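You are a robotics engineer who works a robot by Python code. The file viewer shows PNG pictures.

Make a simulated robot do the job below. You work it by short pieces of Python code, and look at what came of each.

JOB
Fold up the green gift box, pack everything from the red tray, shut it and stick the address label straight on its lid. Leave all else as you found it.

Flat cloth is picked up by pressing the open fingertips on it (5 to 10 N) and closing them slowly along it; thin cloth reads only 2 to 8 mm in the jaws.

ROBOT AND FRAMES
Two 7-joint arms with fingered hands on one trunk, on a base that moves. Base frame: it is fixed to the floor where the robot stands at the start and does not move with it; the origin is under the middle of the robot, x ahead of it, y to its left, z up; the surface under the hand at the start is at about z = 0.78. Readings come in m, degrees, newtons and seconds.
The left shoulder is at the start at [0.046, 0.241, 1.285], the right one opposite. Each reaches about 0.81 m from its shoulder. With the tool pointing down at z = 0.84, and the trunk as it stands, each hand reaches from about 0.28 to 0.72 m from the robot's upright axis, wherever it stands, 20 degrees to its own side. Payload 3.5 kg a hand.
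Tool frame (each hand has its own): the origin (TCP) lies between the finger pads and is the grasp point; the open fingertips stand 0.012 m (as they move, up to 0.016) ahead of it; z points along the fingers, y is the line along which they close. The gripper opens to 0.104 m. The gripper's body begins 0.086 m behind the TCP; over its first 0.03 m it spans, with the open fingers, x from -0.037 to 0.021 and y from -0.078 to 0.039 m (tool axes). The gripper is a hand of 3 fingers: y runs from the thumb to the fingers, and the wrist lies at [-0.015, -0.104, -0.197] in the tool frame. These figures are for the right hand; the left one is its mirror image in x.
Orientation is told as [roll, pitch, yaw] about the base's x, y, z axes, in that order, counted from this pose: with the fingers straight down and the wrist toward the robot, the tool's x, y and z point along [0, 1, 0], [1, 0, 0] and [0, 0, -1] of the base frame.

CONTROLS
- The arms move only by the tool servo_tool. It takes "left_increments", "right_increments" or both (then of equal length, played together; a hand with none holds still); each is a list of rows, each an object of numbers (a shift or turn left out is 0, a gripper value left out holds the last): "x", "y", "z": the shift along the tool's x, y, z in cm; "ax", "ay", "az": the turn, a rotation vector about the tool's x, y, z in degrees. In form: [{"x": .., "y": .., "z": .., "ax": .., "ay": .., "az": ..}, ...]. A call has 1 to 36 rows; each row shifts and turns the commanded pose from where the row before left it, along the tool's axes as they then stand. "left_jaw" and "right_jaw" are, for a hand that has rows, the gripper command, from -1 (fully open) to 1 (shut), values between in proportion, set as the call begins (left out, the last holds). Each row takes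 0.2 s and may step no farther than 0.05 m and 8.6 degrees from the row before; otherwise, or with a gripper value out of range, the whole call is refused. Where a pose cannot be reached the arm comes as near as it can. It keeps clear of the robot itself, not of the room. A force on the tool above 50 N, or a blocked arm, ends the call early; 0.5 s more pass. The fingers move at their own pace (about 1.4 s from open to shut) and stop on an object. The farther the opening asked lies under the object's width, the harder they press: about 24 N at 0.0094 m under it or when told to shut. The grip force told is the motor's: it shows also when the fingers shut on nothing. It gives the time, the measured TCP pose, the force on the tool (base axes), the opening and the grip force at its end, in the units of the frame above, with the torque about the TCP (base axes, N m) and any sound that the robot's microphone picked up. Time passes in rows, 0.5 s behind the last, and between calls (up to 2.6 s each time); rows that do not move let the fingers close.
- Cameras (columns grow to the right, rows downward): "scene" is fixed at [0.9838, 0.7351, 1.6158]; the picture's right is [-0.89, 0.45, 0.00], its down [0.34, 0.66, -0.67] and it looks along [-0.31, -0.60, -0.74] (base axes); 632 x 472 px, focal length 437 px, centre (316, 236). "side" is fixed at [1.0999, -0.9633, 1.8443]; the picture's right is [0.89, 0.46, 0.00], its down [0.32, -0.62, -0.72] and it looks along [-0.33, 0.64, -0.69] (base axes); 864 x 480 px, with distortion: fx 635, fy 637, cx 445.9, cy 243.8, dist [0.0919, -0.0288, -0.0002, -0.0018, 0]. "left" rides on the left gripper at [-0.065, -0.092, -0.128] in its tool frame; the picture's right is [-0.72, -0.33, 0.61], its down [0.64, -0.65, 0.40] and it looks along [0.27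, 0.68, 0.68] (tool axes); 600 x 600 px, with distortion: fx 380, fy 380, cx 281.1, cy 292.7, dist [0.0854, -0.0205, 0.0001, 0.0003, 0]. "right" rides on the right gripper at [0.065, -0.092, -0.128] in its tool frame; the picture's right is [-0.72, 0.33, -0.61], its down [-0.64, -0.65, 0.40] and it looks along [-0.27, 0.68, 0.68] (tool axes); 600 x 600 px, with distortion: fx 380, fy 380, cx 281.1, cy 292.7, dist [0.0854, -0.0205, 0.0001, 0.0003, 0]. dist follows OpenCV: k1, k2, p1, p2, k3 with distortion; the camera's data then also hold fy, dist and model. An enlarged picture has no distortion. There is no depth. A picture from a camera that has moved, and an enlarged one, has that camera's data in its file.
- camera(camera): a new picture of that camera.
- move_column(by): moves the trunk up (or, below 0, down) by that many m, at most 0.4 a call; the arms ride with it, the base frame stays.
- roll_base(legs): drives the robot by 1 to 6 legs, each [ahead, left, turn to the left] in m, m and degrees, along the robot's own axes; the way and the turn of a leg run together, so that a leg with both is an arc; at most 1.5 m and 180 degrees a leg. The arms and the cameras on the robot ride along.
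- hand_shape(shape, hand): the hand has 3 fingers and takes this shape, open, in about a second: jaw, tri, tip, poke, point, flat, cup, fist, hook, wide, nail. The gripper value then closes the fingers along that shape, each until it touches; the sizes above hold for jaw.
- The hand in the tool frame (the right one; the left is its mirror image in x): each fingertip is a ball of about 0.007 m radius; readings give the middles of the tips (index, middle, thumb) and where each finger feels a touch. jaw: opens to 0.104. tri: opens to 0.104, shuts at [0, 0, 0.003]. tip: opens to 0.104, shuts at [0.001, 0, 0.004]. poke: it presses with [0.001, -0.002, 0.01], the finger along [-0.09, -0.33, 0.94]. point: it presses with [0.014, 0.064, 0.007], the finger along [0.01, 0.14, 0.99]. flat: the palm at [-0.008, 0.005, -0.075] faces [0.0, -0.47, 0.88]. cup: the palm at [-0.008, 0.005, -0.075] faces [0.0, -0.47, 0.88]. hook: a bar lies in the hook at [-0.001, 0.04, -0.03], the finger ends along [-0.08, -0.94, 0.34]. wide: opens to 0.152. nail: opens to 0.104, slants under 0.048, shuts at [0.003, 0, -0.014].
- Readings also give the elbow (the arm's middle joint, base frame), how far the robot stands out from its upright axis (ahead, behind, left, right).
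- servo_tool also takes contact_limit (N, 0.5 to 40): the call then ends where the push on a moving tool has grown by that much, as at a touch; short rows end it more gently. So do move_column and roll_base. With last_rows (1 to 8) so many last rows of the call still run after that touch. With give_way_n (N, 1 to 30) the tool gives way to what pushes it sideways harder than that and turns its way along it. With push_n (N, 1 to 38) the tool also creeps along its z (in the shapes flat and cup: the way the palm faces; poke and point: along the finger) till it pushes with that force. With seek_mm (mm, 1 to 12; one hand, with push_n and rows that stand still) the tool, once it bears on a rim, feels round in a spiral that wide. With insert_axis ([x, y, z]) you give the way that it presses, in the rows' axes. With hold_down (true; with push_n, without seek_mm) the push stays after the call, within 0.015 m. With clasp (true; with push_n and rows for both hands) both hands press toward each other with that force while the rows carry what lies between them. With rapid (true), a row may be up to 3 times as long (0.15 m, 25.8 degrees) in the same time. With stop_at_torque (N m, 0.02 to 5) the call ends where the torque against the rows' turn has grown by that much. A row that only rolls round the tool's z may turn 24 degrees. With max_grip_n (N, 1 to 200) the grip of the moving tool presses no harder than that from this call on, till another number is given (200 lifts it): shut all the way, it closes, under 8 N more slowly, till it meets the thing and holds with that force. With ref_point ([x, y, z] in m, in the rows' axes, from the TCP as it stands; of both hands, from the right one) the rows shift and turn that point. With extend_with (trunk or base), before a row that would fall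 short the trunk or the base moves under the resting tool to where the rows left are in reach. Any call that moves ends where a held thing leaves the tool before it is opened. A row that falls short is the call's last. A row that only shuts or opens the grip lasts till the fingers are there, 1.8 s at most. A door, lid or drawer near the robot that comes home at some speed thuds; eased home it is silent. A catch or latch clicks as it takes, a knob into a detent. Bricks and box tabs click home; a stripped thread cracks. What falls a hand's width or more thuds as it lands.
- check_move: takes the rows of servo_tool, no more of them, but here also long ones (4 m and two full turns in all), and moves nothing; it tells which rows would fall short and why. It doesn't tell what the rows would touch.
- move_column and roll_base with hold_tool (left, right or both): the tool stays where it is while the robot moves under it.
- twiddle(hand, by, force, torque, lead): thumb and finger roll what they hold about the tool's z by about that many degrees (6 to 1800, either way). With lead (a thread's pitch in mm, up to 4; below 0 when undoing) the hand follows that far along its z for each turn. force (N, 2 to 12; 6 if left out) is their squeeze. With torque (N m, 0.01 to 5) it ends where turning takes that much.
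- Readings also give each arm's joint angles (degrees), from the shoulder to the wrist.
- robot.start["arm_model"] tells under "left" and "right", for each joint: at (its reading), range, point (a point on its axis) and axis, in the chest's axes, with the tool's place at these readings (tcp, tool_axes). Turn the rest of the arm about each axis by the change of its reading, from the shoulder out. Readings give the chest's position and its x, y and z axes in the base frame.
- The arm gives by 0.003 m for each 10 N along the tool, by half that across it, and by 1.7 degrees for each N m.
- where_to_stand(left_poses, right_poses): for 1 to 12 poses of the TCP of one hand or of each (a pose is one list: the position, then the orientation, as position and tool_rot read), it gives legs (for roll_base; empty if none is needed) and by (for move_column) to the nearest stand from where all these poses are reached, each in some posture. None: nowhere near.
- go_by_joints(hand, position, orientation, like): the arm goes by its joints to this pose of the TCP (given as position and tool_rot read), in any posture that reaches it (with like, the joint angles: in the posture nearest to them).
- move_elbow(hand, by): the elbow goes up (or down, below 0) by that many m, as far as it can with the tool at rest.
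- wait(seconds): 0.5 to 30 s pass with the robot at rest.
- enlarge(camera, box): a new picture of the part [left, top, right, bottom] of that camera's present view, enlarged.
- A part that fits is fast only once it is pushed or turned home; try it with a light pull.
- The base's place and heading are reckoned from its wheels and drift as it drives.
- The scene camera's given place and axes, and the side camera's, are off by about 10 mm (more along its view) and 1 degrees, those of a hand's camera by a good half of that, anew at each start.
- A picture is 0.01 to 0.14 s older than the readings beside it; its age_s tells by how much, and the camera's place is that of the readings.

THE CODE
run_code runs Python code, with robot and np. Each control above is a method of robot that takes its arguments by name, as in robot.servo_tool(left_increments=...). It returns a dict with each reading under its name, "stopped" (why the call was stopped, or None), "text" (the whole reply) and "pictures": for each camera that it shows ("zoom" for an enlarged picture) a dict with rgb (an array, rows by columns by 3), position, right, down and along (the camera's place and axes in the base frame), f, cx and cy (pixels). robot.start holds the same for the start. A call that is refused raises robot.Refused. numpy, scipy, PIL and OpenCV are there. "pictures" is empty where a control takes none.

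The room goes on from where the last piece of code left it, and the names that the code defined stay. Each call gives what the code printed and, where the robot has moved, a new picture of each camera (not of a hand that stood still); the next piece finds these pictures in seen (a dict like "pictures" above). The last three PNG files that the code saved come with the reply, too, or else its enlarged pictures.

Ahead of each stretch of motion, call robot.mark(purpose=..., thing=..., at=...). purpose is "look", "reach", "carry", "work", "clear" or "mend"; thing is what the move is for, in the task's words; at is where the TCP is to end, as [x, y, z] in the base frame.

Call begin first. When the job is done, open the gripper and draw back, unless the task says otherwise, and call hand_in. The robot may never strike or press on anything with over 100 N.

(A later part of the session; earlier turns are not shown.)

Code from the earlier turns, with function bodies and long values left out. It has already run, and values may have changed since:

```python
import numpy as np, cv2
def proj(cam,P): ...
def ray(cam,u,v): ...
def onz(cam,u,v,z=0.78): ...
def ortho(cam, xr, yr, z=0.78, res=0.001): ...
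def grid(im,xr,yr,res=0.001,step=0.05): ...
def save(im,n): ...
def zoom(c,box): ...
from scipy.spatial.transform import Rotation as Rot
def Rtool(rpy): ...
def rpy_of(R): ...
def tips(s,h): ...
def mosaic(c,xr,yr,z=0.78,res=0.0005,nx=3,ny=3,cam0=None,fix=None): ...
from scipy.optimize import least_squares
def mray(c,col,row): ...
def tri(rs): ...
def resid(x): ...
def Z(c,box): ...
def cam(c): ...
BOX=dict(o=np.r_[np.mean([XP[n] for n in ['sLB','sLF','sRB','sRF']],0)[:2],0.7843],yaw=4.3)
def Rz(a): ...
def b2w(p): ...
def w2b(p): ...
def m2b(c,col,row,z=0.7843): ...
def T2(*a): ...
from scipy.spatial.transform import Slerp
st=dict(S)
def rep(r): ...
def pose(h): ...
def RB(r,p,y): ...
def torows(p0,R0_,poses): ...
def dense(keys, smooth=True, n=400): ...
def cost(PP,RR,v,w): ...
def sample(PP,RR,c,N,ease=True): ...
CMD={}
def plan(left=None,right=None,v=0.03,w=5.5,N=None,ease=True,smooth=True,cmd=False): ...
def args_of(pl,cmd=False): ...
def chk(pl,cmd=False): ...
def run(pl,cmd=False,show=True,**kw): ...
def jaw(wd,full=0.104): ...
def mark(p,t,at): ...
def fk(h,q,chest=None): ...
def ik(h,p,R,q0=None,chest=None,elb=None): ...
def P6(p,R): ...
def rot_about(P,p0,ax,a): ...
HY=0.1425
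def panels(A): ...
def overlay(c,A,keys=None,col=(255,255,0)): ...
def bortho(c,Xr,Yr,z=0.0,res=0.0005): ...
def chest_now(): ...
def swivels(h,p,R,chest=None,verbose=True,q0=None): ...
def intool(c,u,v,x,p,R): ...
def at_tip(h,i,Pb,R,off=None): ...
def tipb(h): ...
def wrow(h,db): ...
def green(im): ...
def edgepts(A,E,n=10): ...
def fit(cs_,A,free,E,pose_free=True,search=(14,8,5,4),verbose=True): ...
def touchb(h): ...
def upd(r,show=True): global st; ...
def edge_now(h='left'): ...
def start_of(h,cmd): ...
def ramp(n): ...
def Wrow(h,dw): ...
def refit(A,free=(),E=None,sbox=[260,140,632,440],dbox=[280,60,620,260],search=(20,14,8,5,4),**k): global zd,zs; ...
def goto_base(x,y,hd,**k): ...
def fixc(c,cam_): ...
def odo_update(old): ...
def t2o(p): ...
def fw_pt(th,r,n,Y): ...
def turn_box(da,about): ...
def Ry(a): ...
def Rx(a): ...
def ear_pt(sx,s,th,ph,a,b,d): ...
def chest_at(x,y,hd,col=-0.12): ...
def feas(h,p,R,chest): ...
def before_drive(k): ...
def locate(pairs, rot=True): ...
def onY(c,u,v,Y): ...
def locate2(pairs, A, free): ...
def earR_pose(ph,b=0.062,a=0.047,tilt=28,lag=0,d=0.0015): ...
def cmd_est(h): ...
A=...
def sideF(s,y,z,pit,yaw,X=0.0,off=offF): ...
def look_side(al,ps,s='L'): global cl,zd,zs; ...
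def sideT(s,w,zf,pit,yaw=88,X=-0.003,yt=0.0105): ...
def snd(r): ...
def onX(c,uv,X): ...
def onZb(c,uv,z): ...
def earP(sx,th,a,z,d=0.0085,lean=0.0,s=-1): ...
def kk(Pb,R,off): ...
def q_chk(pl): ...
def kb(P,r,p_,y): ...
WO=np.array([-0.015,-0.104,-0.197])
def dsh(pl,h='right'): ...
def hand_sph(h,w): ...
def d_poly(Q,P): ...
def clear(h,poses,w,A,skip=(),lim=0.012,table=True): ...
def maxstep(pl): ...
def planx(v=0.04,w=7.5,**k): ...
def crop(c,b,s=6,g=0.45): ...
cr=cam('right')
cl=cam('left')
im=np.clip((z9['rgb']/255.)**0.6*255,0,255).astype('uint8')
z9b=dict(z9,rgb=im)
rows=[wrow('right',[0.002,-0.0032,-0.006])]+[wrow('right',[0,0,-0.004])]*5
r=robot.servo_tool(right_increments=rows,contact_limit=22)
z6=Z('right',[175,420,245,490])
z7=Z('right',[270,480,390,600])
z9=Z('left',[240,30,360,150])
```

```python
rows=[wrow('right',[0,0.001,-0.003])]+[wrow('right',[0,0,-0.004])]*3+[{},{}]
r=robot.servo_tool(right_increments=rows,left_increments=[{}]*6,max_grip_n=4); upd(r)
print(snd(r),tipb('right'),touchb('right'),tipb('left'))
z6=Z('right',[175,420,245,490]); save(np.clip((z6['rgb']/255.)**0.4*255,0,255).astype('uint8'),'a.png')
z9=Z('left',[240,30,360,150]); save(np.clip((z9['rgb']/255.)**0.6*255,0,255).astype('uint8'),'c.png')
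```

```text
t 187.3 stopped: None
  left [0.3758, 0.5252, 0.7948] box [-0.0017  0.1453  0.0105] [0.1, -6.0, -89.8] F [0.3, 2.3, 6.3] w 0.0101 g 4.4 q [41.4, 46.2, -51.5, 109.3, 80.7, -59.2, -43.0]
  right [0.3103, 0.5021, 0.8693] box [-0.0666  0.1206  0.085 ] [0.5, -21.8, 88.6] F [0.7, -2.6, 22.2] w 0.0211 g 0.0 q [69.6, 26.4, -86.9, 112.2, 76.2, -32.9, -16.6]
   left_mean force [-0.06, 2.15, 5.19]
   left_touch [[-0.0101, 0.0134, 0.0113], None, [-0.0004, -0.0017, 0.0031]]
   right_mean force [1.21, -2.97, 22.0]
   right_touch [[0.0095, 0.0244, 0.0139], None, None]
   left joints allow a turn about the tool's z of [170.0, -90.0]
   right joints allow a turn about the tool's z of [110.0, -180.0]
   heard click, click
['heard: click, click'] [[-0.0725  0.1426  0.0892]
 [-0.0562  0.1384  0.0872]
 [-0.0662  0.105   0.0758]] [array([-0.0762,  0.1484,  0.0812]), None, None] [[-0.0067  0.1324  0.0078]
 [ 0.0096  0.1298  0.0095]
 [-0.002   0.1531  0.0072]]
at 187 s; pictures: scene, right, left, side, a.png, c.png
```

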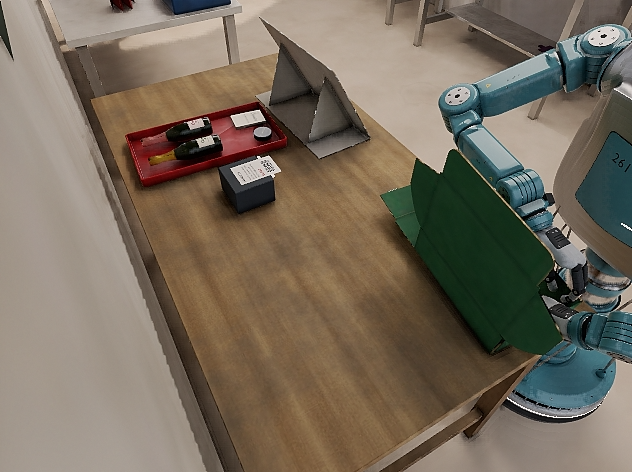

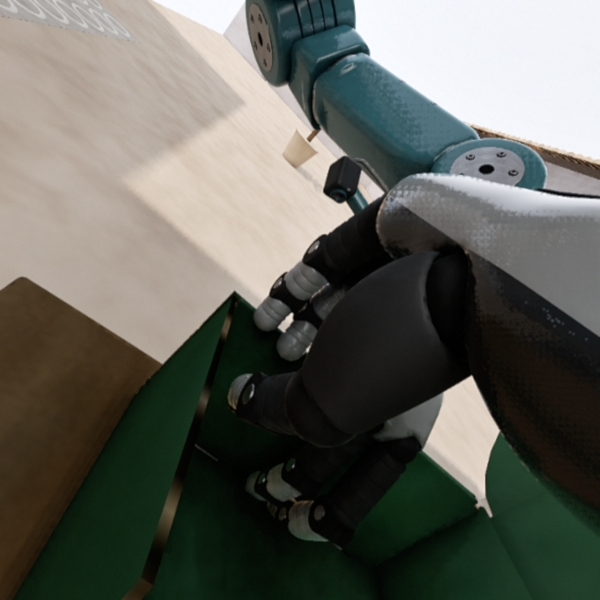

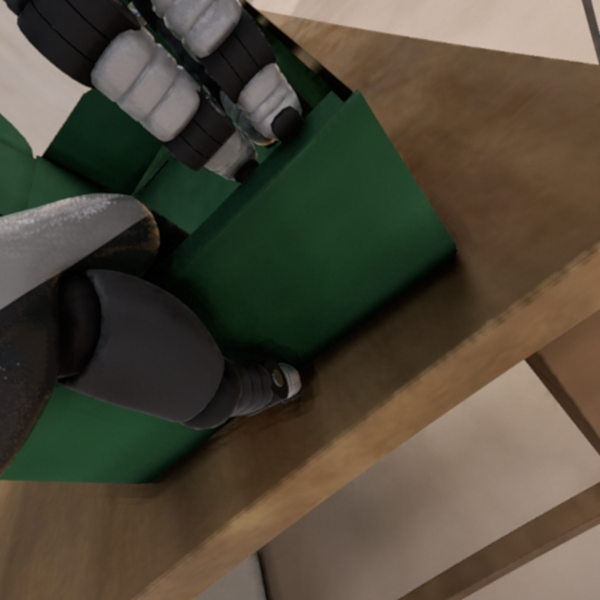

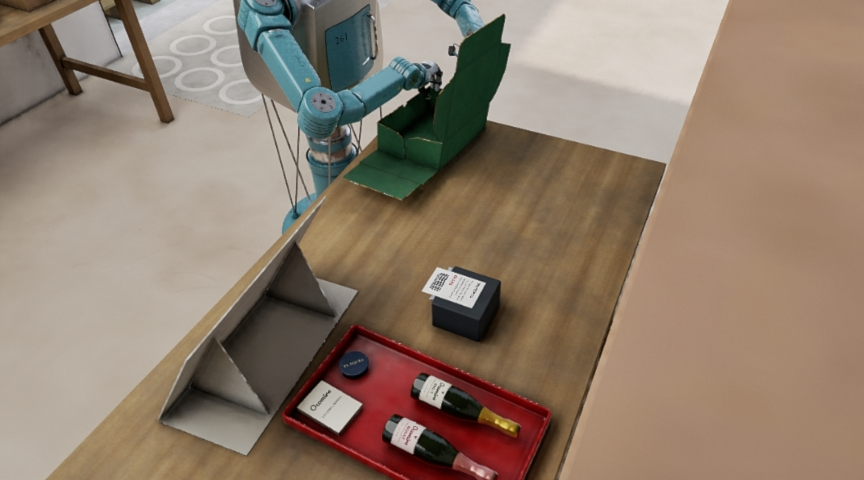

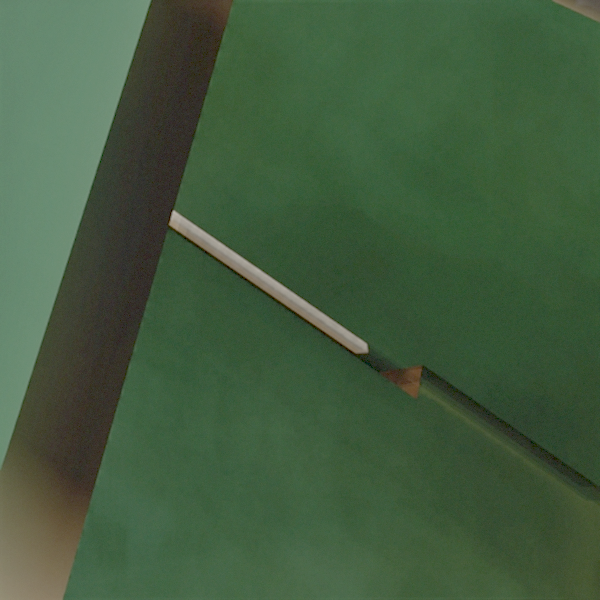

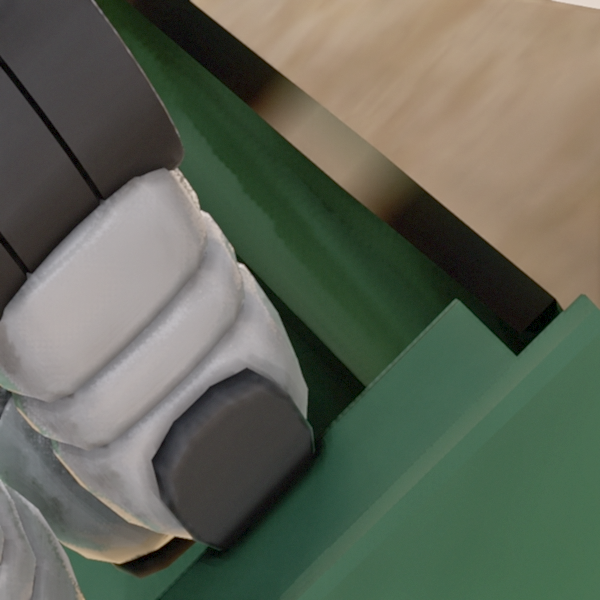

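```python
_panels0=panels
PIV=np.array([0,0.1455,-0.003])
def tilt(P,tau): return rot_about(np.atleast_2d(P),PIV,[-1,0,0],tau)
def panels(A):
    o=_panels0(A); t=A.get('tau',0)
    return {k:tilt(v,t) for k,v in o.items()} if t else o
print(tilt([0,-0.3125,0],20))
z4=Z('side',[320,0,540,220]); B=dict(A); B.update(tau=6.5,oR=-3,iR=-3,b=84)
save(overlay(z4,B,keys=['f','b','oR','iR','lid']),'a.png')
def tiltpose(k,dt):
    return (b2w(tilt(w2b(k[0]),dt)[0]),Rz(BOX['yaw'])@Rx(-dt)@Rz(-BOX['yaw'])@k[1])
oF=np.array([-0.0025,0.041,0.004])
pre=kk(np.array([-0.065,-0.335,0.105]),RB(0,-60,64),oF)
ks=[kb([-0.067,0.108,0.125],0,-22,89),kb([-0.07,-0.10,0.175],0,-38,82),kb([-0.085,-0.30,0.145],0,-54,68),pre]
pl=planx(right=ks,v=0.04); print(len(pl['right']),q_chk(pl),dsh(pl))
B['tau']=7; clear('right',pl['right'],0.067,B,lim=0.02)
print('wrist',pre[0]+pre[1]@WO, 'tcp',w2b(pre[0]))
B['tau']=20; clear('right',pl['right'][-5:],0.067,B,lim=0.02)
```

```text
[[ 0.         -0.28385316  0.1564643 ]]
18 every row is in reach [0.369 0.36  0.348 0.332 0.318 0.307 0.303 0.307 0.319 0.334 0.356 0.382
 0.41  0.437 0.461 0.481 0.497 0.512]
 row 0 f-thP 17, feL-idx 18, oL-mid 10, iL-mid 13
 row 1 f-th 19
wrist [ 0.19826745 -0.17808546  0.86422632] tcp [-0.07775216 -0.35544286  0.07149296]
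 row 0 iR-mid 18
 row 1 iR-idx 8
 row 2 iR-idx 19
at 187 s; pictures: scene, side, a.png
```

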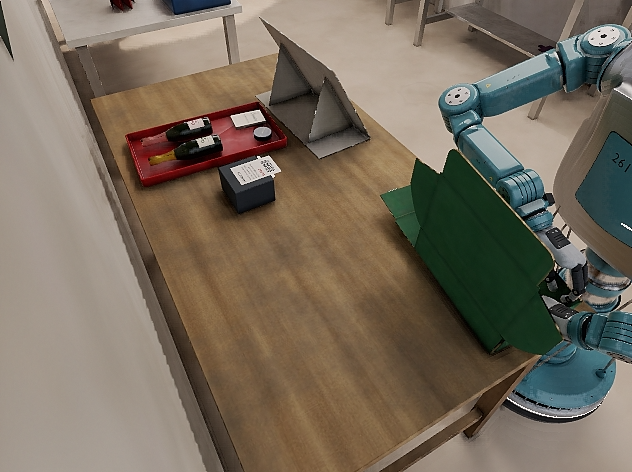

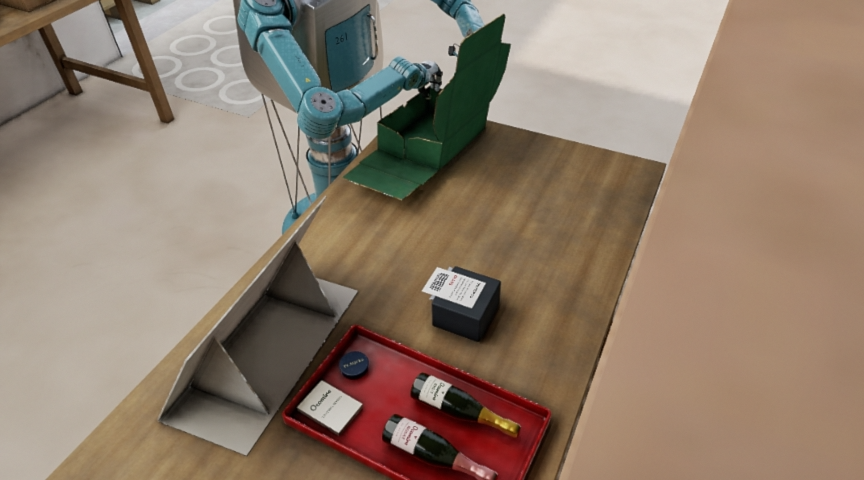

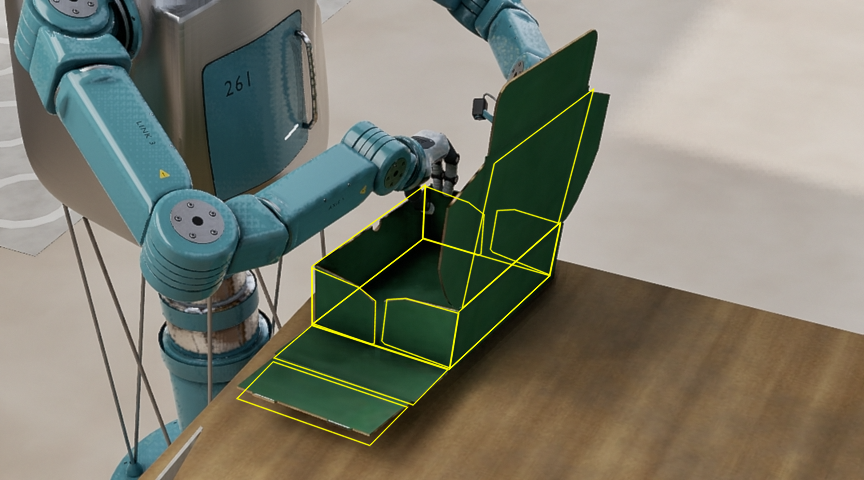

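```python
pR=pl['right']+[pl['right'][-1]]*2; n=len(pR)
k1=kb([-0.0017,0.1455,0.0085],0,-11,-88.4)
s0=cmd_est('left')
pL=plan(left=[k1],N=2,ease=False)['left']
pL+= [k1]*(n-2-7)
for u in np.cumsum(ramp(7)): pL.append(tiltpose(k1,11.5*u))
print(len(pL),n,w2b(pL[-1][0]),rpy_of(pL[-1][1]))
pl2={'left':pL,'right':pR}; print(q_chk(pl2),maxstep(pl2))
mark('reach','right side panel of the gift box',pre[0])
r=run(pl2,right_jaw=jaw(0.067),left_jaw=1,max_grip_n=200)
print(snd(r),tipb('right'),tipb('left'),touchb('left'),st['left_wrist_torque'])
z4=Z('side',[320,0,540,220]); B.update(tau=18,oR=0,iR=0)
save(overlay(z4,B,keys=['f','b','oR','iR','lid']),'a.png')
cr=cam('right'); save(overlay(cr,B,keys=['f','b','oR','iR']),'b.png')
```

```text
20 20 [-0.0017      0.14779273  0.00826913] [ -0.34521628 -22.49526807 -89.70829663]
every row is in reach {'left_increments': (np.float64(0.06), np.float64(2.91)), 'right_increments': (np.float64(4.71), np.float64(4.69))}
t 193.4 stopped: None
  left [0.3775, 0.5272, 0.7933] box [-0.      0.1474  0.009 ] [-0.5, -22.3, -89.7] F [0.3, -1.4, 3.1] w 0.0105 g 23.9 q [31.2, 47.6, -43.2, 102.7, 101.9, -52.3, -67.1]
  right [0.2837, 0.0212, 0.8634] box [-0.0813 -0.3608  0.0791] [-0.2, -58.9, 62.5] F [-0.6, -0.3, 0.1] w 0.0689 g 0.1 q [-2.3, 44.5, 18.1, 70.6, 141.8, -95.6, -101.8]
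   left_touch [[-0.0057, 0.0088, 0.0026], [0.0117, 0.0107, 0.0032], [-0.0004, -0.0008, 0.0038]]
   left joints allow a turn about the tool's z of [160.0, -150.0]
   right joints allow a turn about the tool's z of [100.0, -80.0]
[] [[-0.0763 -0.3362  0.1104]
 [-0.0606 -0.343   0.1123]
 [-0.0894 -0.3783  0.0416]] [[-0.0059  0.1335  0.0108]
 [ 0.0111  0.1334  0.0116]
 [-0.0008  0.1513  0.006 ]] [array([-0.0055,  0.1381,  0.01  ]), array([0.012 , 0.1366, 0.01  ]), array([-0.0004,  0.1467,  0.0052])] [0.19, 0.06, 0.0]
at 193 s; pictures: scene, right, left, side, a.png, b.png
```

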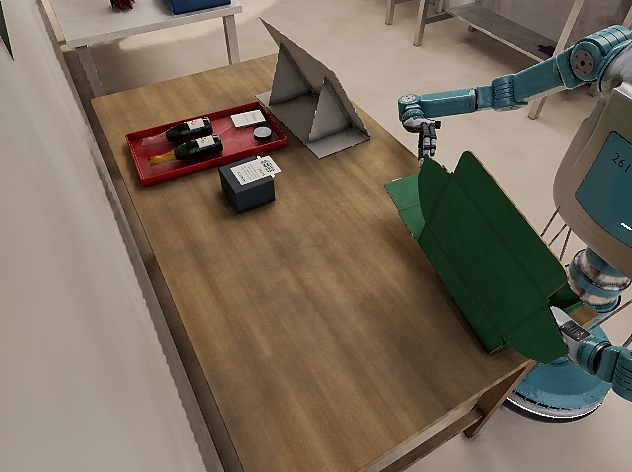

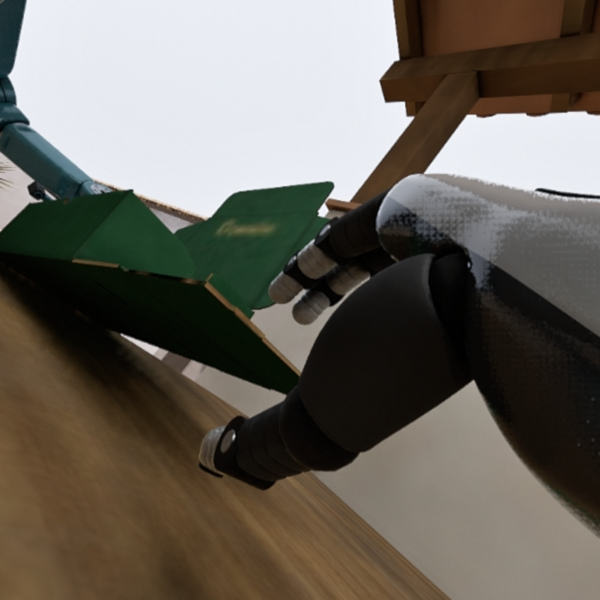

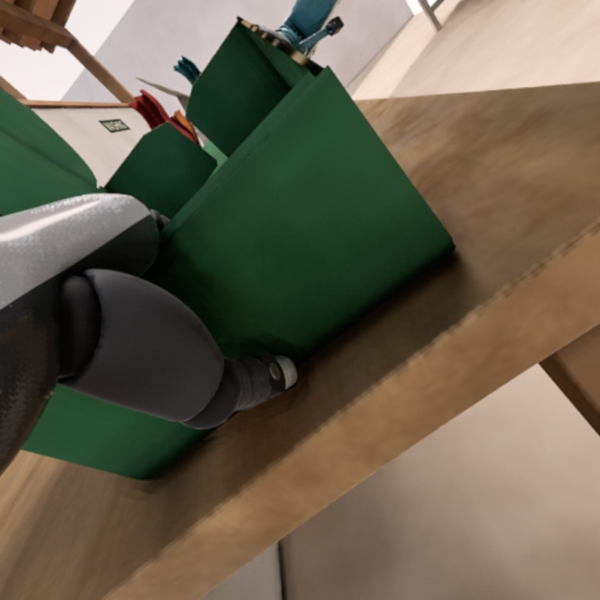

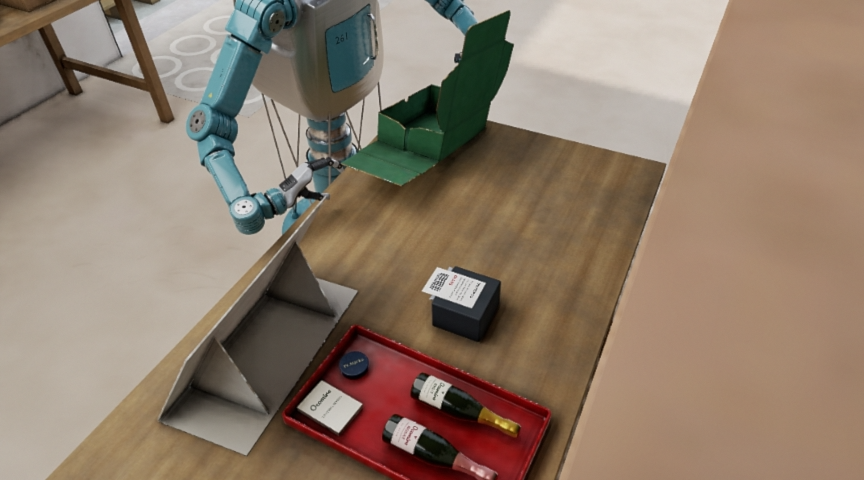

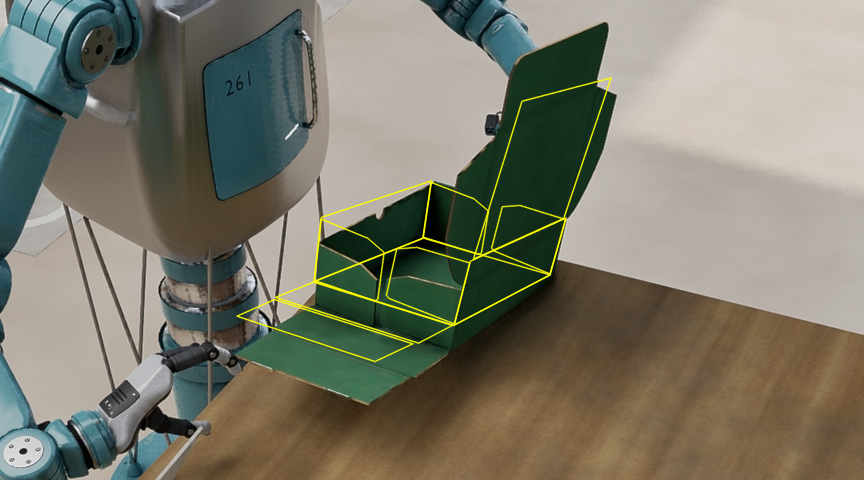

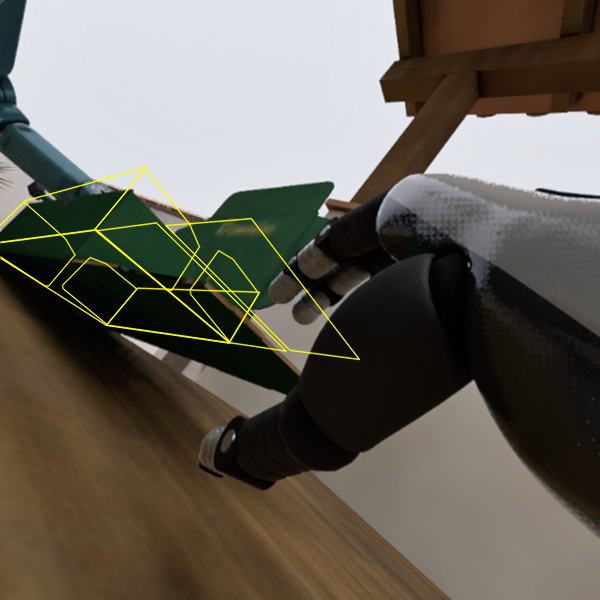

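```python
def fitpts(obs,A,free,x0=None):
    # obs: list of (cam,uv,key,idx)
    A=dict(A); o0=BOX['o'].copy(); y0=BOX['yaw']
    def setx(x):
        for k,v in zip(free,x):
            if k=='x': BOX['o'][0]=o0[0]+v/1000
            elif k=='y': BOX['o'][1]=o0[1]+v/1000
            elif k=='yaw': BOX['yaw']=y0+v
            else: A[k]=v
    def f(x):
        setx(x); P=panels(A); out=[]
        for c,uv,k,i in obs:
            W=b2w(P[k][i]); out+=list((proj(c,W[None])[0]-uv)*((W-c['position'])@c['along'])/c['f']*1000)
        return np.array(out)
    s=least_squares(f,[0 if k in('x','y','yaw') else A.get(k,0) for k in free],loss='soft_l1'); setx(s.x)
    print(dict(zip(free,s.x.round(1))),'res mm',s.fun.round(1)); return A
print({k:v.round(3).tolist() for k,v in panels({}).items() if k in('iR','oR','f','b')})
sv=dict(o=BOX['o'].copy(),yaw=BOX['yaw'])
B=fitpts([(z4,(370,404),'iR',2),(z4,(234,353),'iR',1),(z4,(449,350),'floor',1),(z4,(318,304),'floor',0),(z4,(321,243),'f',1),(cr,(207,280),'iR',1),(cr,(133,192),'f',1)],B,['x','y','yaw','tau','oR','f'])
print(panels(B)['iR'].round(3)); print(BOX)
save(overlay(z4,B,keys=['f','b','oR','iR','lid']),'a.png'); save(overlay(cr,B,keys=['f','b','oR','iR']),'b.png')
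```

```text
{'f': [[-0.098, -0.14, 0.0], [-0.178, -0.14, 0.0], [-0.178, 0.14, 0.0], [-0.098, 0.14, 0.0]], 'b': [[0.098, -0.14, 0.0], [0.178, -0.14, 0.0], [0.178, 0.14, 0.0], [0.098, 0.14, 0.0]], 'oR': [[-0.096, -0.142, 0.0], [-0.096, -0.226, 0.0], [0.096, -0.226, 0.0], [0.096, -0.142, 0.0]], 'iR': [[-0.093, -0.233, 0.0], [-0.09, -0.312, 0.0], [0.09, -0.312, 0.0], [0.093, -0.233, 0.0]]}
{'x': np.float64(8.4), 'y': np.float64(1.1), 'yaw': np.float64(-1.8), 'tau': np.float64(11.8), 'oR': np.float64(0.3), 'f': np.float64(90.8)} res mm [-1.3 -2.1  2.4  0.2  4.2  0.9 -2.1 -0.1 -1.  -0.6 -0.6  0.4  0.7  0.4]
[[-0.093 -0.224  0.078]
 [-0.09  -0.302  0.095]
 [ 0.09  -0.302  0.095]
 [ 0.093 -0.224  0.078]]
{'o': array([0.38226402, 0.38096563, 0.7843    ]), 'yaw': np.float64(-3.2382030655887473)}
at 193 s; pictures: a.png, b.png
```

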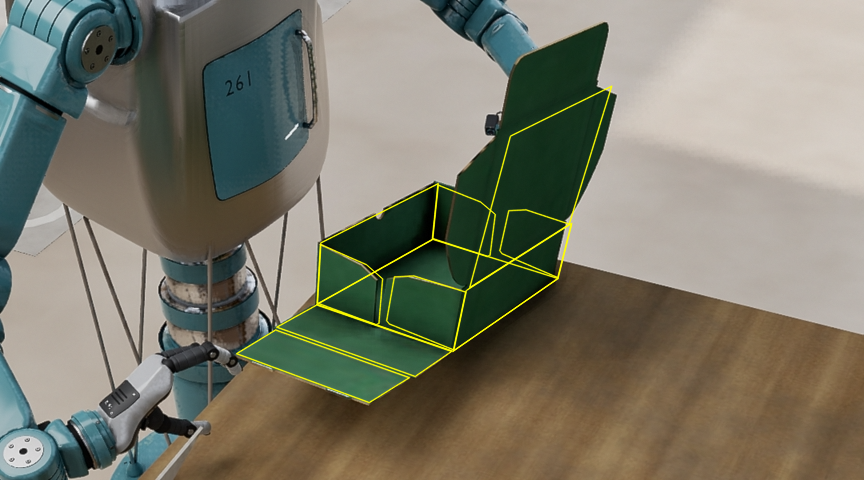

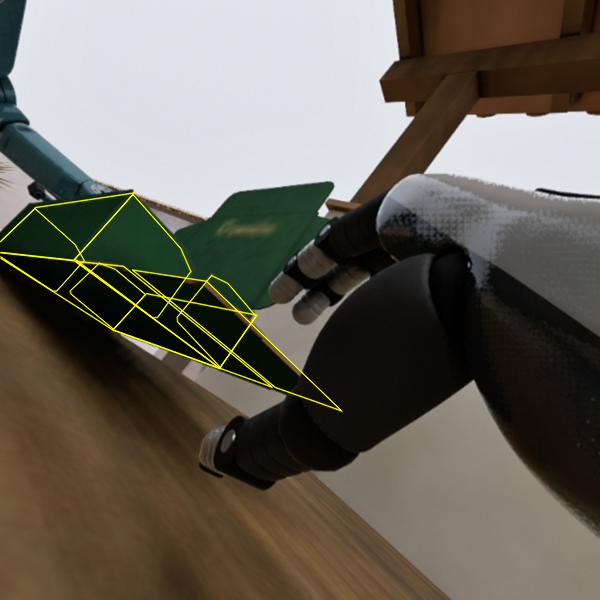

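```python
BOX['o']=sv['o']+np.array([0.001,0,0]); BOX['yaw']=sv['yaw']
kL=CMD['left']; kL=(kL[0]+[0,0,0.0005],kL[1])
pL=[tiltpose(kL,10.5*u) for u in np.cumsum(ramp(5))]
def sideR(y,z,pit,yaw,X,off=oF): return kk(np.array([X,-(HY+y),z]),RB(0,pit,yaw),off)
ks=[sideR(0.165,0.104,-60,66,-0.05),sideR(0.095,0.105,-60,70,-0.035)]
pr=plan(right=ks,N=7)['right']; pR=[pose('right')]*2+pr; pL+=[pL[-1]]*(len(pR)-len(pL))
pl2={'left':pL,'right':pR}; print(q_chk(pl2),maxstep(pl2))
B.update(tau=22,oR=0,f=91); clear('right',pR,0.067,B,lim=0.015); print('wrist',ks[-1][0]+ks[-1][1]@WO)
mark('reach','right side panel of the gift box',ks[-1][0])
r=run(pl2)
print(snd(r),tipb('right'),touchb('right'),tipb('left'),st['left_wrist_torque'])
z4=Z('side',[300,0,540,240])
save(overlay(z4,B,keys=['f','b','oR','iR','lid']),'a.png')
```

```text
every row is in reach {'left_increments': (np.float64(0.18), np.float64(3.67)), 'right_increments': (np.float64(2.35), np.float64(1.36))}
 row 7 iR-idxP 13
 row 8 iR-idxP 9
wrist [ 0.25569764 -0.09082598  0.86422632]
t 195.6 stopped: None
  left [0.3757, 0.5306, 0.7931] box [-0.0029  0.1507  0.0088] [-0.6, -32.7, -89.2] F [1.1, -0.3, 3.7] w 0.01 g 24.1 q [24.4, 45.3, -36.2, 97.0, 115.2, -54.5, -82.8]
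  right [0.323, 0.1222, 0.854] box [-0.0455 -0.2589  0.0697] [-0.2, -59.9, 68.7] F [-1.2, 0.2, 0.0] w 0.0689 g 0.0 q [3.5, 37.5, 7.9, 80.6, 135.8, -86.9, -98.8]
   left_touch [[-0.0079, 0.0079, 0.0015], [0.0126, 0.0093, 0.0015], [-0.0013, -0.002, 0.0041]]
   left joints allow a turn about the tool's z of [140.0, -30.0]
   right joints allow a turn about the tool's z of [110.0, -90.0]
[] [[-0.0434 -0.2344  0.1014]
 [-0.0271 -0.2395  0.1034]
 [-0.0514 -0.2765  0.0318]] [None, None, None] [[-0.0106  0.1384  0.013 ]
 [ 0.0083  0.1376  0.0139]
 [-0.0028  0.1538  0.0048]] [0.16, 0.02, -0.02]
at 196 s; pictures: scene, right, left, side, a.png
```

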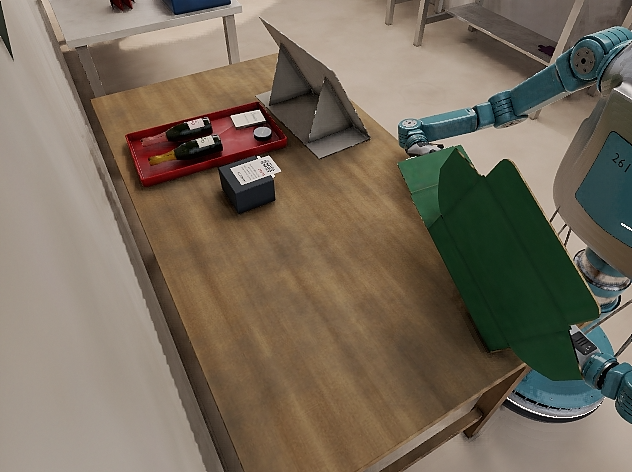

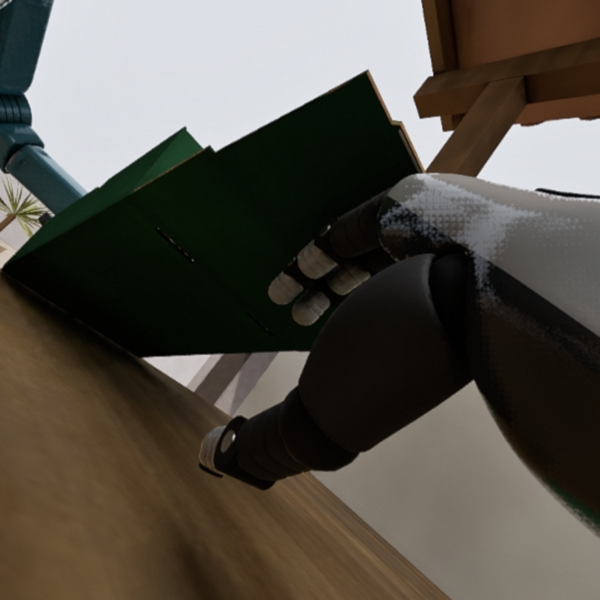

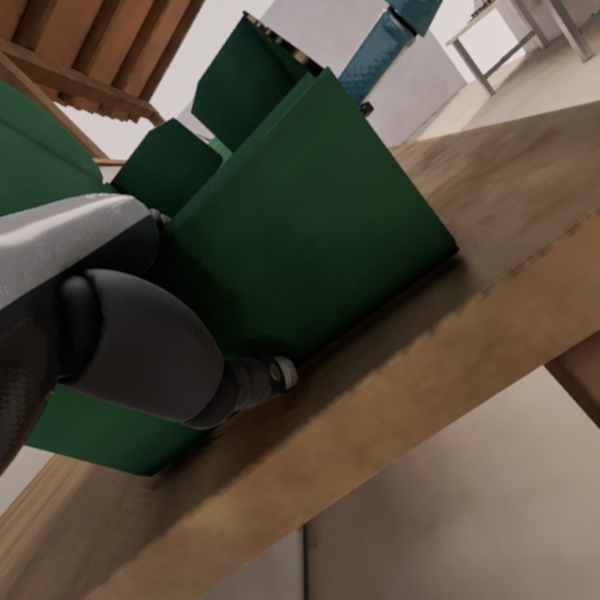

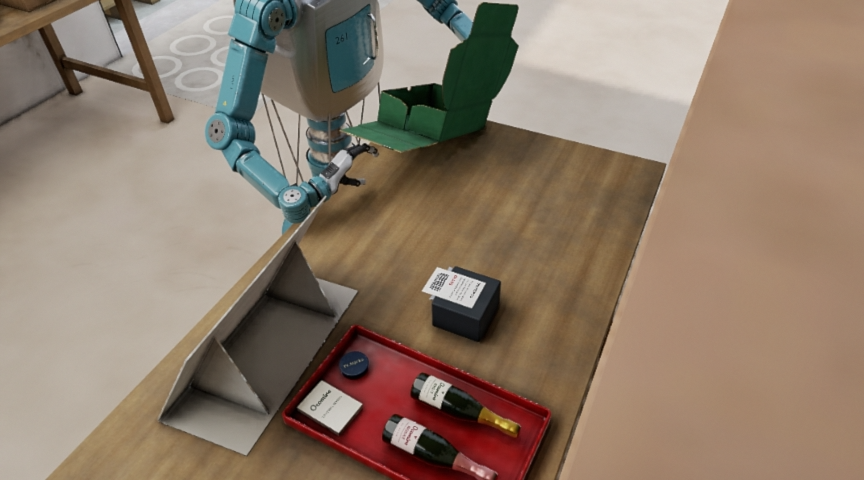

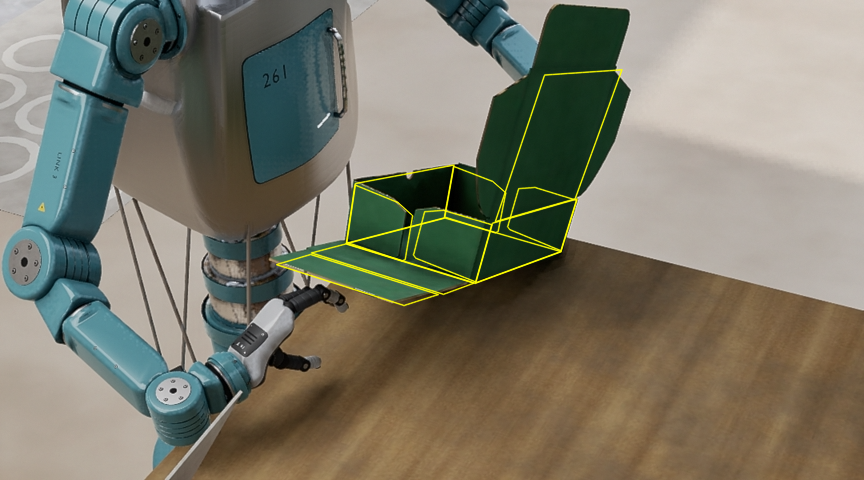

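```python
kL=CMD['left']
pL=[tiltpose(kL,-14*u) for u in np.cumsum(ramp(5))]
kR=sideR(0.092,0.112,-60,74,-0.026)
pl2={'left':pL,'right':plan(right=[kR],N=5)['right']}; print(q_chk(pl2))
mark('work','right side wall of the gift box',kR[0])
r=run(pl2)
print(snd(r),tipb('right'),touchb('right'),tipb('left'),st['left_wrist_torque'])
z4=Z('side',[300,0,540,240]); B.update(tau=12,oR=22,iR=5)
save(overlay(z4,B,keys=['f','b','oR','iR','lid']),'a.png')
```

```text
every row is in reach
t 197.0 stopped: None
  left [0.3742, 0.526, 0.7937] box [-0.0043  0.1461  0.0094] [-0.7, -19.0, -89.5] F [0.0, -1.3, 4.0] w 0.0099 g 24.0 q [33.9, 48.5, -46.1, 104.6, 98.1, -52.0, -61.8]
  right [0.3313, 0.1229, 0.8631] box [-0.0373 -0.258   0.0788] [0.8, -60.3, 72.0] F [0.5, -0.8, -0.6] w 0.0689 g 0.1 q [9.2, 38.2, 4.7, 77.2, 135.6, -90.4, -96.8]
   left_touch [[-0.0073, 0.0089, 0.0054], [0.0121, 0.0079, 0.0017], [-0.0015, -0.0029, 0.0045]]
   right_touch [None, [-0.01, 0.0672, -0.0382], None]
   left joints allow a turn about the tool's z of [160.0, -140.0]
   right joints allow a turn about the tool's z of [100.0, -90.0]
[] [[-0.0367 -0.2337  0.1107]
 [-0.0195 -0.239   0.1124]
 [-0.0421 -0.2757  0.0408]] [None, array([-0.0271, -0.2607,  0.156 ]), None] [[-0.0105  0.1332  0.0099]
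 [ 0.0064  0.1335  0.0116]
 [-0.005   0.1514  0.0057]] [-0.07, 0.06, -0.05]
at 197 s; pictures: scene, right, left, side, a.png
```

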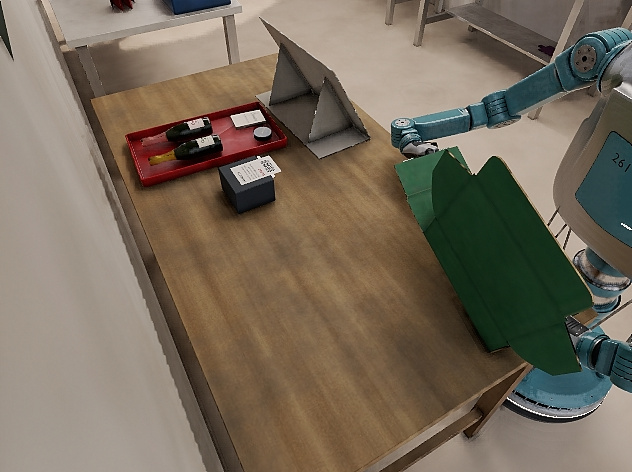

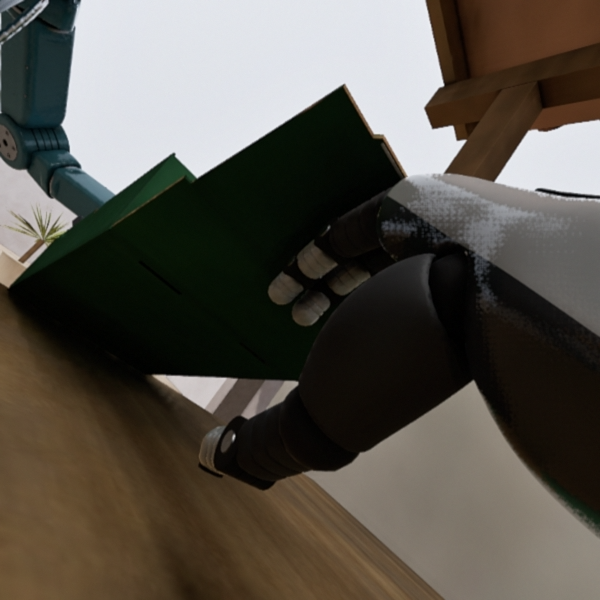

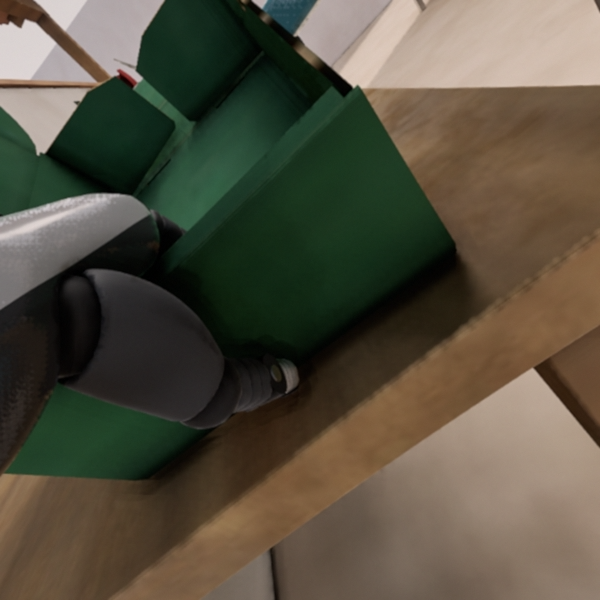

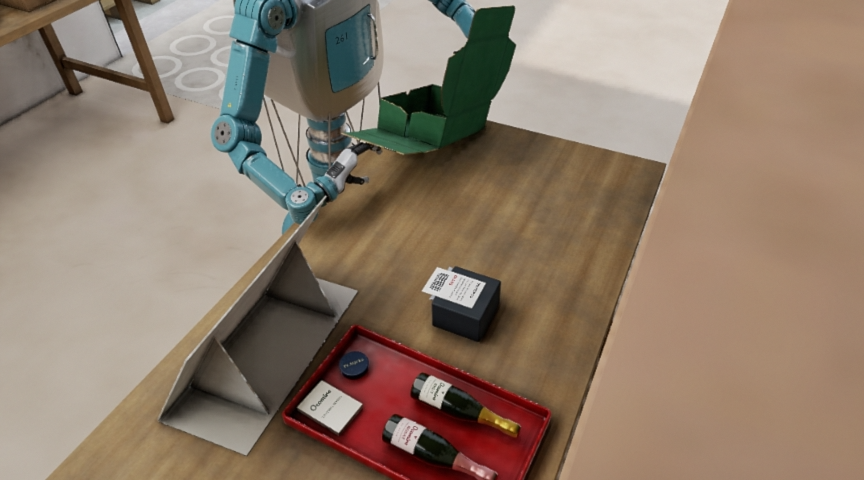

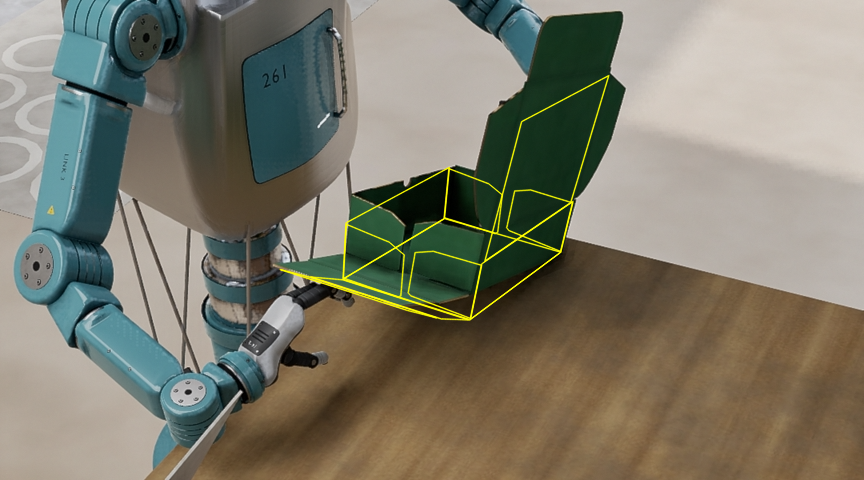

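```python
oLf=np.array([0.0025,0.059,0.0035])
kA=kb([-0.004,0.149,0.034],0,-14,-88.3)
kB=kk(np.array([-0.012,0.083,0.034]),RB(0,-9,-88.3),oLf)
kC=kk(np.array([-0.012,0.0755,0.007]),RB(0,0,-88.3),oLf)
kD=(kC[0]-[0,0,0.0125],kC[1])
pL=plan(left=[kA],N=3)['left']
def seq(k0,k1,n,ease=False):
    sl=Slerp([0,1],Rot.from_matrix([k0[1],k1[1]])); us=np.cumsum(ramp(n)) if ease else np.arange(1,n+1)/n
    return [(k0[0]*(1-u)+k1[0]*u,sl(min(u,1)).as_matrix()) for u in us]
pL+=seq(kA,kB,4)+seq(kB,kC,6)+seq(kC,kD,3)
kR0=pose('right'); kR1=sideR(0.078,0.118,-61,79,-0.026)
pR=[kR0]*7+seq(kR0,kR1,7,True)+[kR1]*2
pl2={'left':pL,'right':pR}; print(q_chk(pl2),maxstep(pl2), kR1[0]+kR1[1]@WO)
mark('work','floor of the gift box, held down',kC[0])
r=run(pl2,left_jaw=-1)
print(snd(r),tipb('right'),touchb('right'),tipb('left'),touchb('left'),st['left_wrist_torque'])
z4=Z('side',[300,0,540,240]); B.update(tau=0,oR=55,iR=10)
save(overlay(z4,B,keys=['f','b','oR','iR','lid']),'a.png')
cl=cam('left'); save(overlay(cl,B,keys=['f','b','oR','iR']),'b.png')
```

```text
every row is in reach {'left_increments': (np.float64(1.22), np.float64(2.32)), 'right_increments': (np.float64(0.42), np.float64(1.26))} [ 0.30280422 -0.08296462  0.87292688]
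t 200.7 stopped: None
  left [0.3638, 0.5127, 0.7924] box [-0.0143  0.1325  0.0081] [1.1, -2.0, -90.3] F [-1.7, 6.2, 20.6] w 0.1026 g 0.0 q [43.2, 44.4, -55.3, 112.4, 73.3, -60.9, -35.9]
  right [0.336, 0.1385, 0.87] box [-0.0329 -0.2422  0.0857] [-0.3, -60.6, 77.8] F [-0.4, -0.7, -0.9] w 0.0693 g 0.1 q [14.1, 37.3, 1.2, 75.1, 134.6, -93.4, -95.9]
   left_touch [None, [0.0072, 0.0603, 0.0117], None]
   right_touch [[0.0103, 0.0423, 0.0123], None, None]
   left joints allow a turn about the tool's z of [180.0, -130.0]
   right joints allow a turn about the tool's z of [250.0, -90.0]
[] [[-0.0347 -0.2182  0.1177]
 [-0.0174 -0.2211  0.1192]
 [-0.0358 -0.2602  0.0476]] [array([-0.0371, -0.2094,  0.1165]), None, None] [[-0.0183  0.0746  0.0079]
 [-0.0037  0.075   0.0068]
 [-0.0154  0.1907  0.005 ]] [None, array([-0.0058,  0.072 , -0.0013]), None] [-1.15, -0.14, -0.02]
at 201 s; pictures: scene, right, left, side, a.png, b.png
```

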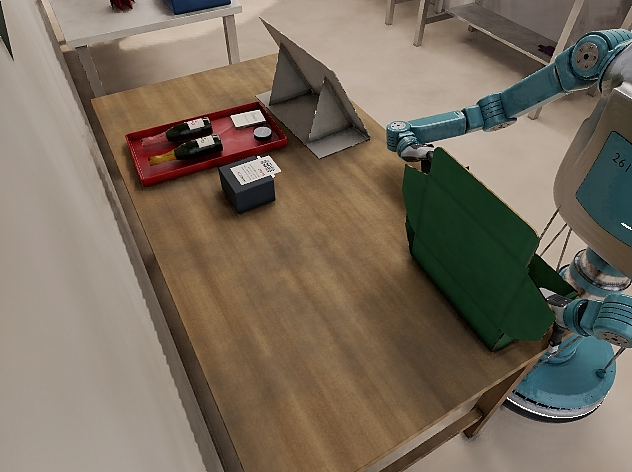

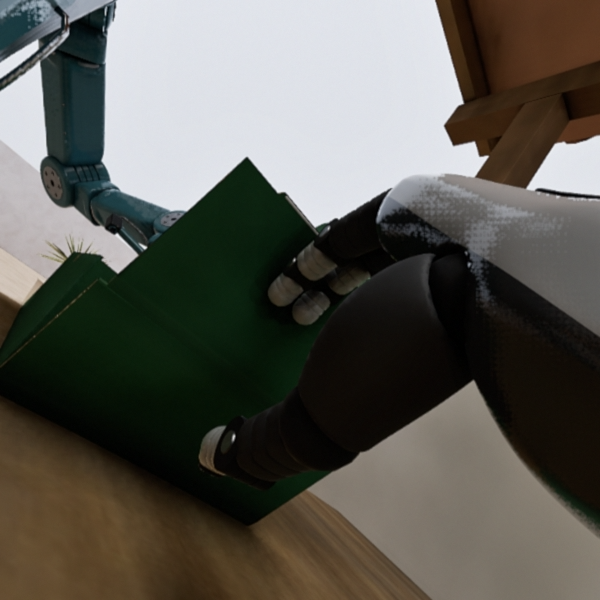

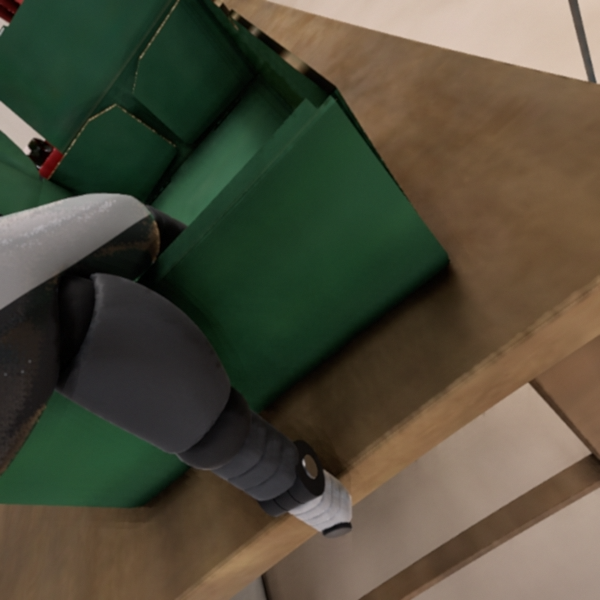

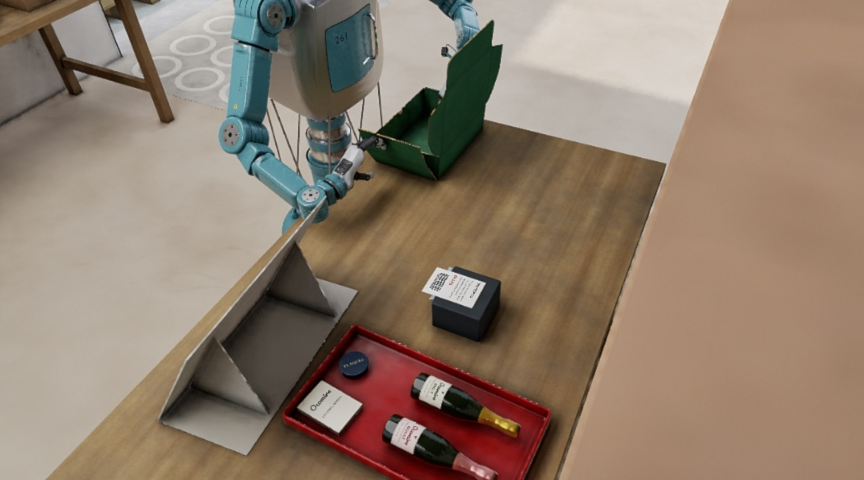

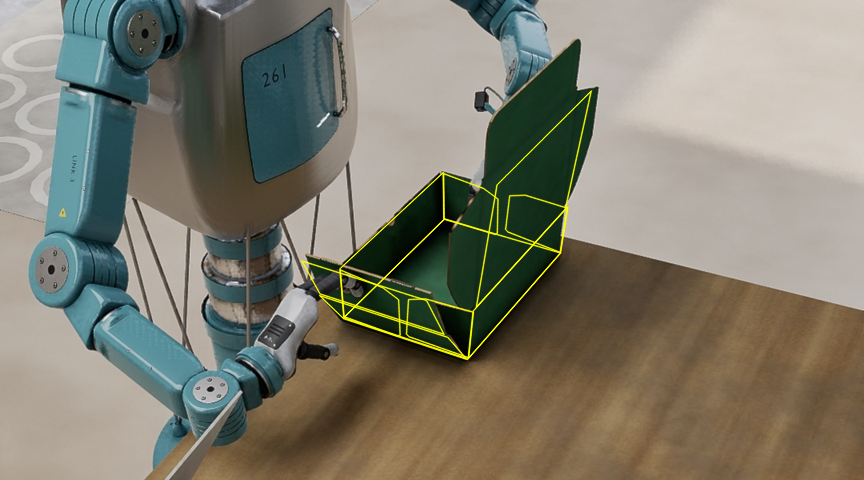

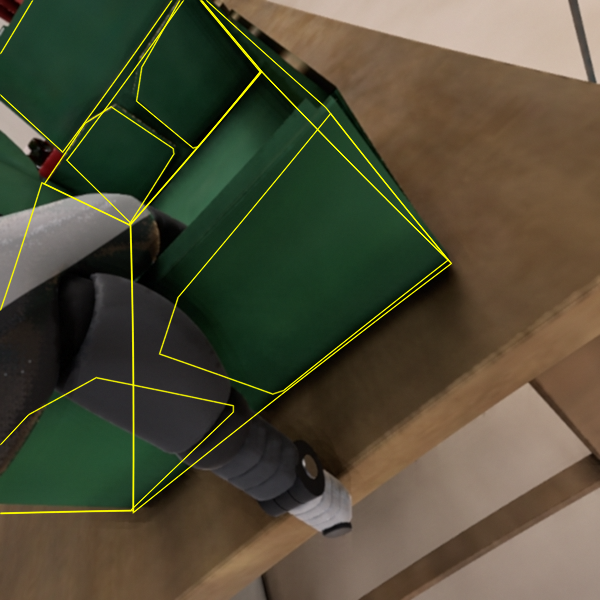

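```python
cr=cam('right'); B.update(tau=0,f=86,oL=90,iL=180)
B=fitpts([(z4,(308,256),'iR',1),(z4,(432,296),'iR',2),(z4,(467,358),'floor',1),(z4,(341,319),'floor',0),(z4,(560,251),'floor',2),(z4,(472,312),'b',1),(cr,(247,158),'iR',1),(cr,(100,280),'oR',1),(cr,(73,252),'f',1),(cl,(449,263),'oL',0),(cl,(113,105),'beR',4),(cl,(177,146),'beR',3),(cl,(137,57),'feR',4),(cl,(133,90),'feR',3)],B,['x','y','yaw','oR','iR','f','b','feR','beR'])
print(BOX)
save(overlay(z4,B,keys=['f','b','oR','iR','lid']),'a.png'); save(overlay(cr,B,keys=['f','b','oR','iR']),'b.png')
z9=Z('left',[20,0,260,240]); im=overlay(z9,B,keys=['feR','beR','oR']); save(np.clip((im/255.)**0.6*255,0,255).astype('uint8'),'c.png')
```

```text
{'x': np.float64(-0.3), 'y': np.float64(-0.8), 'yaw': np.float64(0.2), 'oR': np.float64(53.9), 'iR': np.float64(18.8), 'f': np.float64(85.4), 'b': np.float64(100.3), 'feR': np.float64(98.2), 'beR': np.float64(117.9)} res mm [ -3.8  -0.6  -2.6  -1.9   0.7   0.9   2.4  -1.6  -0.8   2.1 -18.9  -7.3
   0.7   1.3   0.3   2.6  12.8  -0.    0.8   0.3   0.5  32.  -27.1  -2.2
   2.9  -1.9  -0.8   0.4]
{'o': array([0.37460351, 0.37909129, 0.7843    ]), 'yaw': np.float64(-1.1877447351124957)}
at 201 s; pictures: a.png, b.png, c.png
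```

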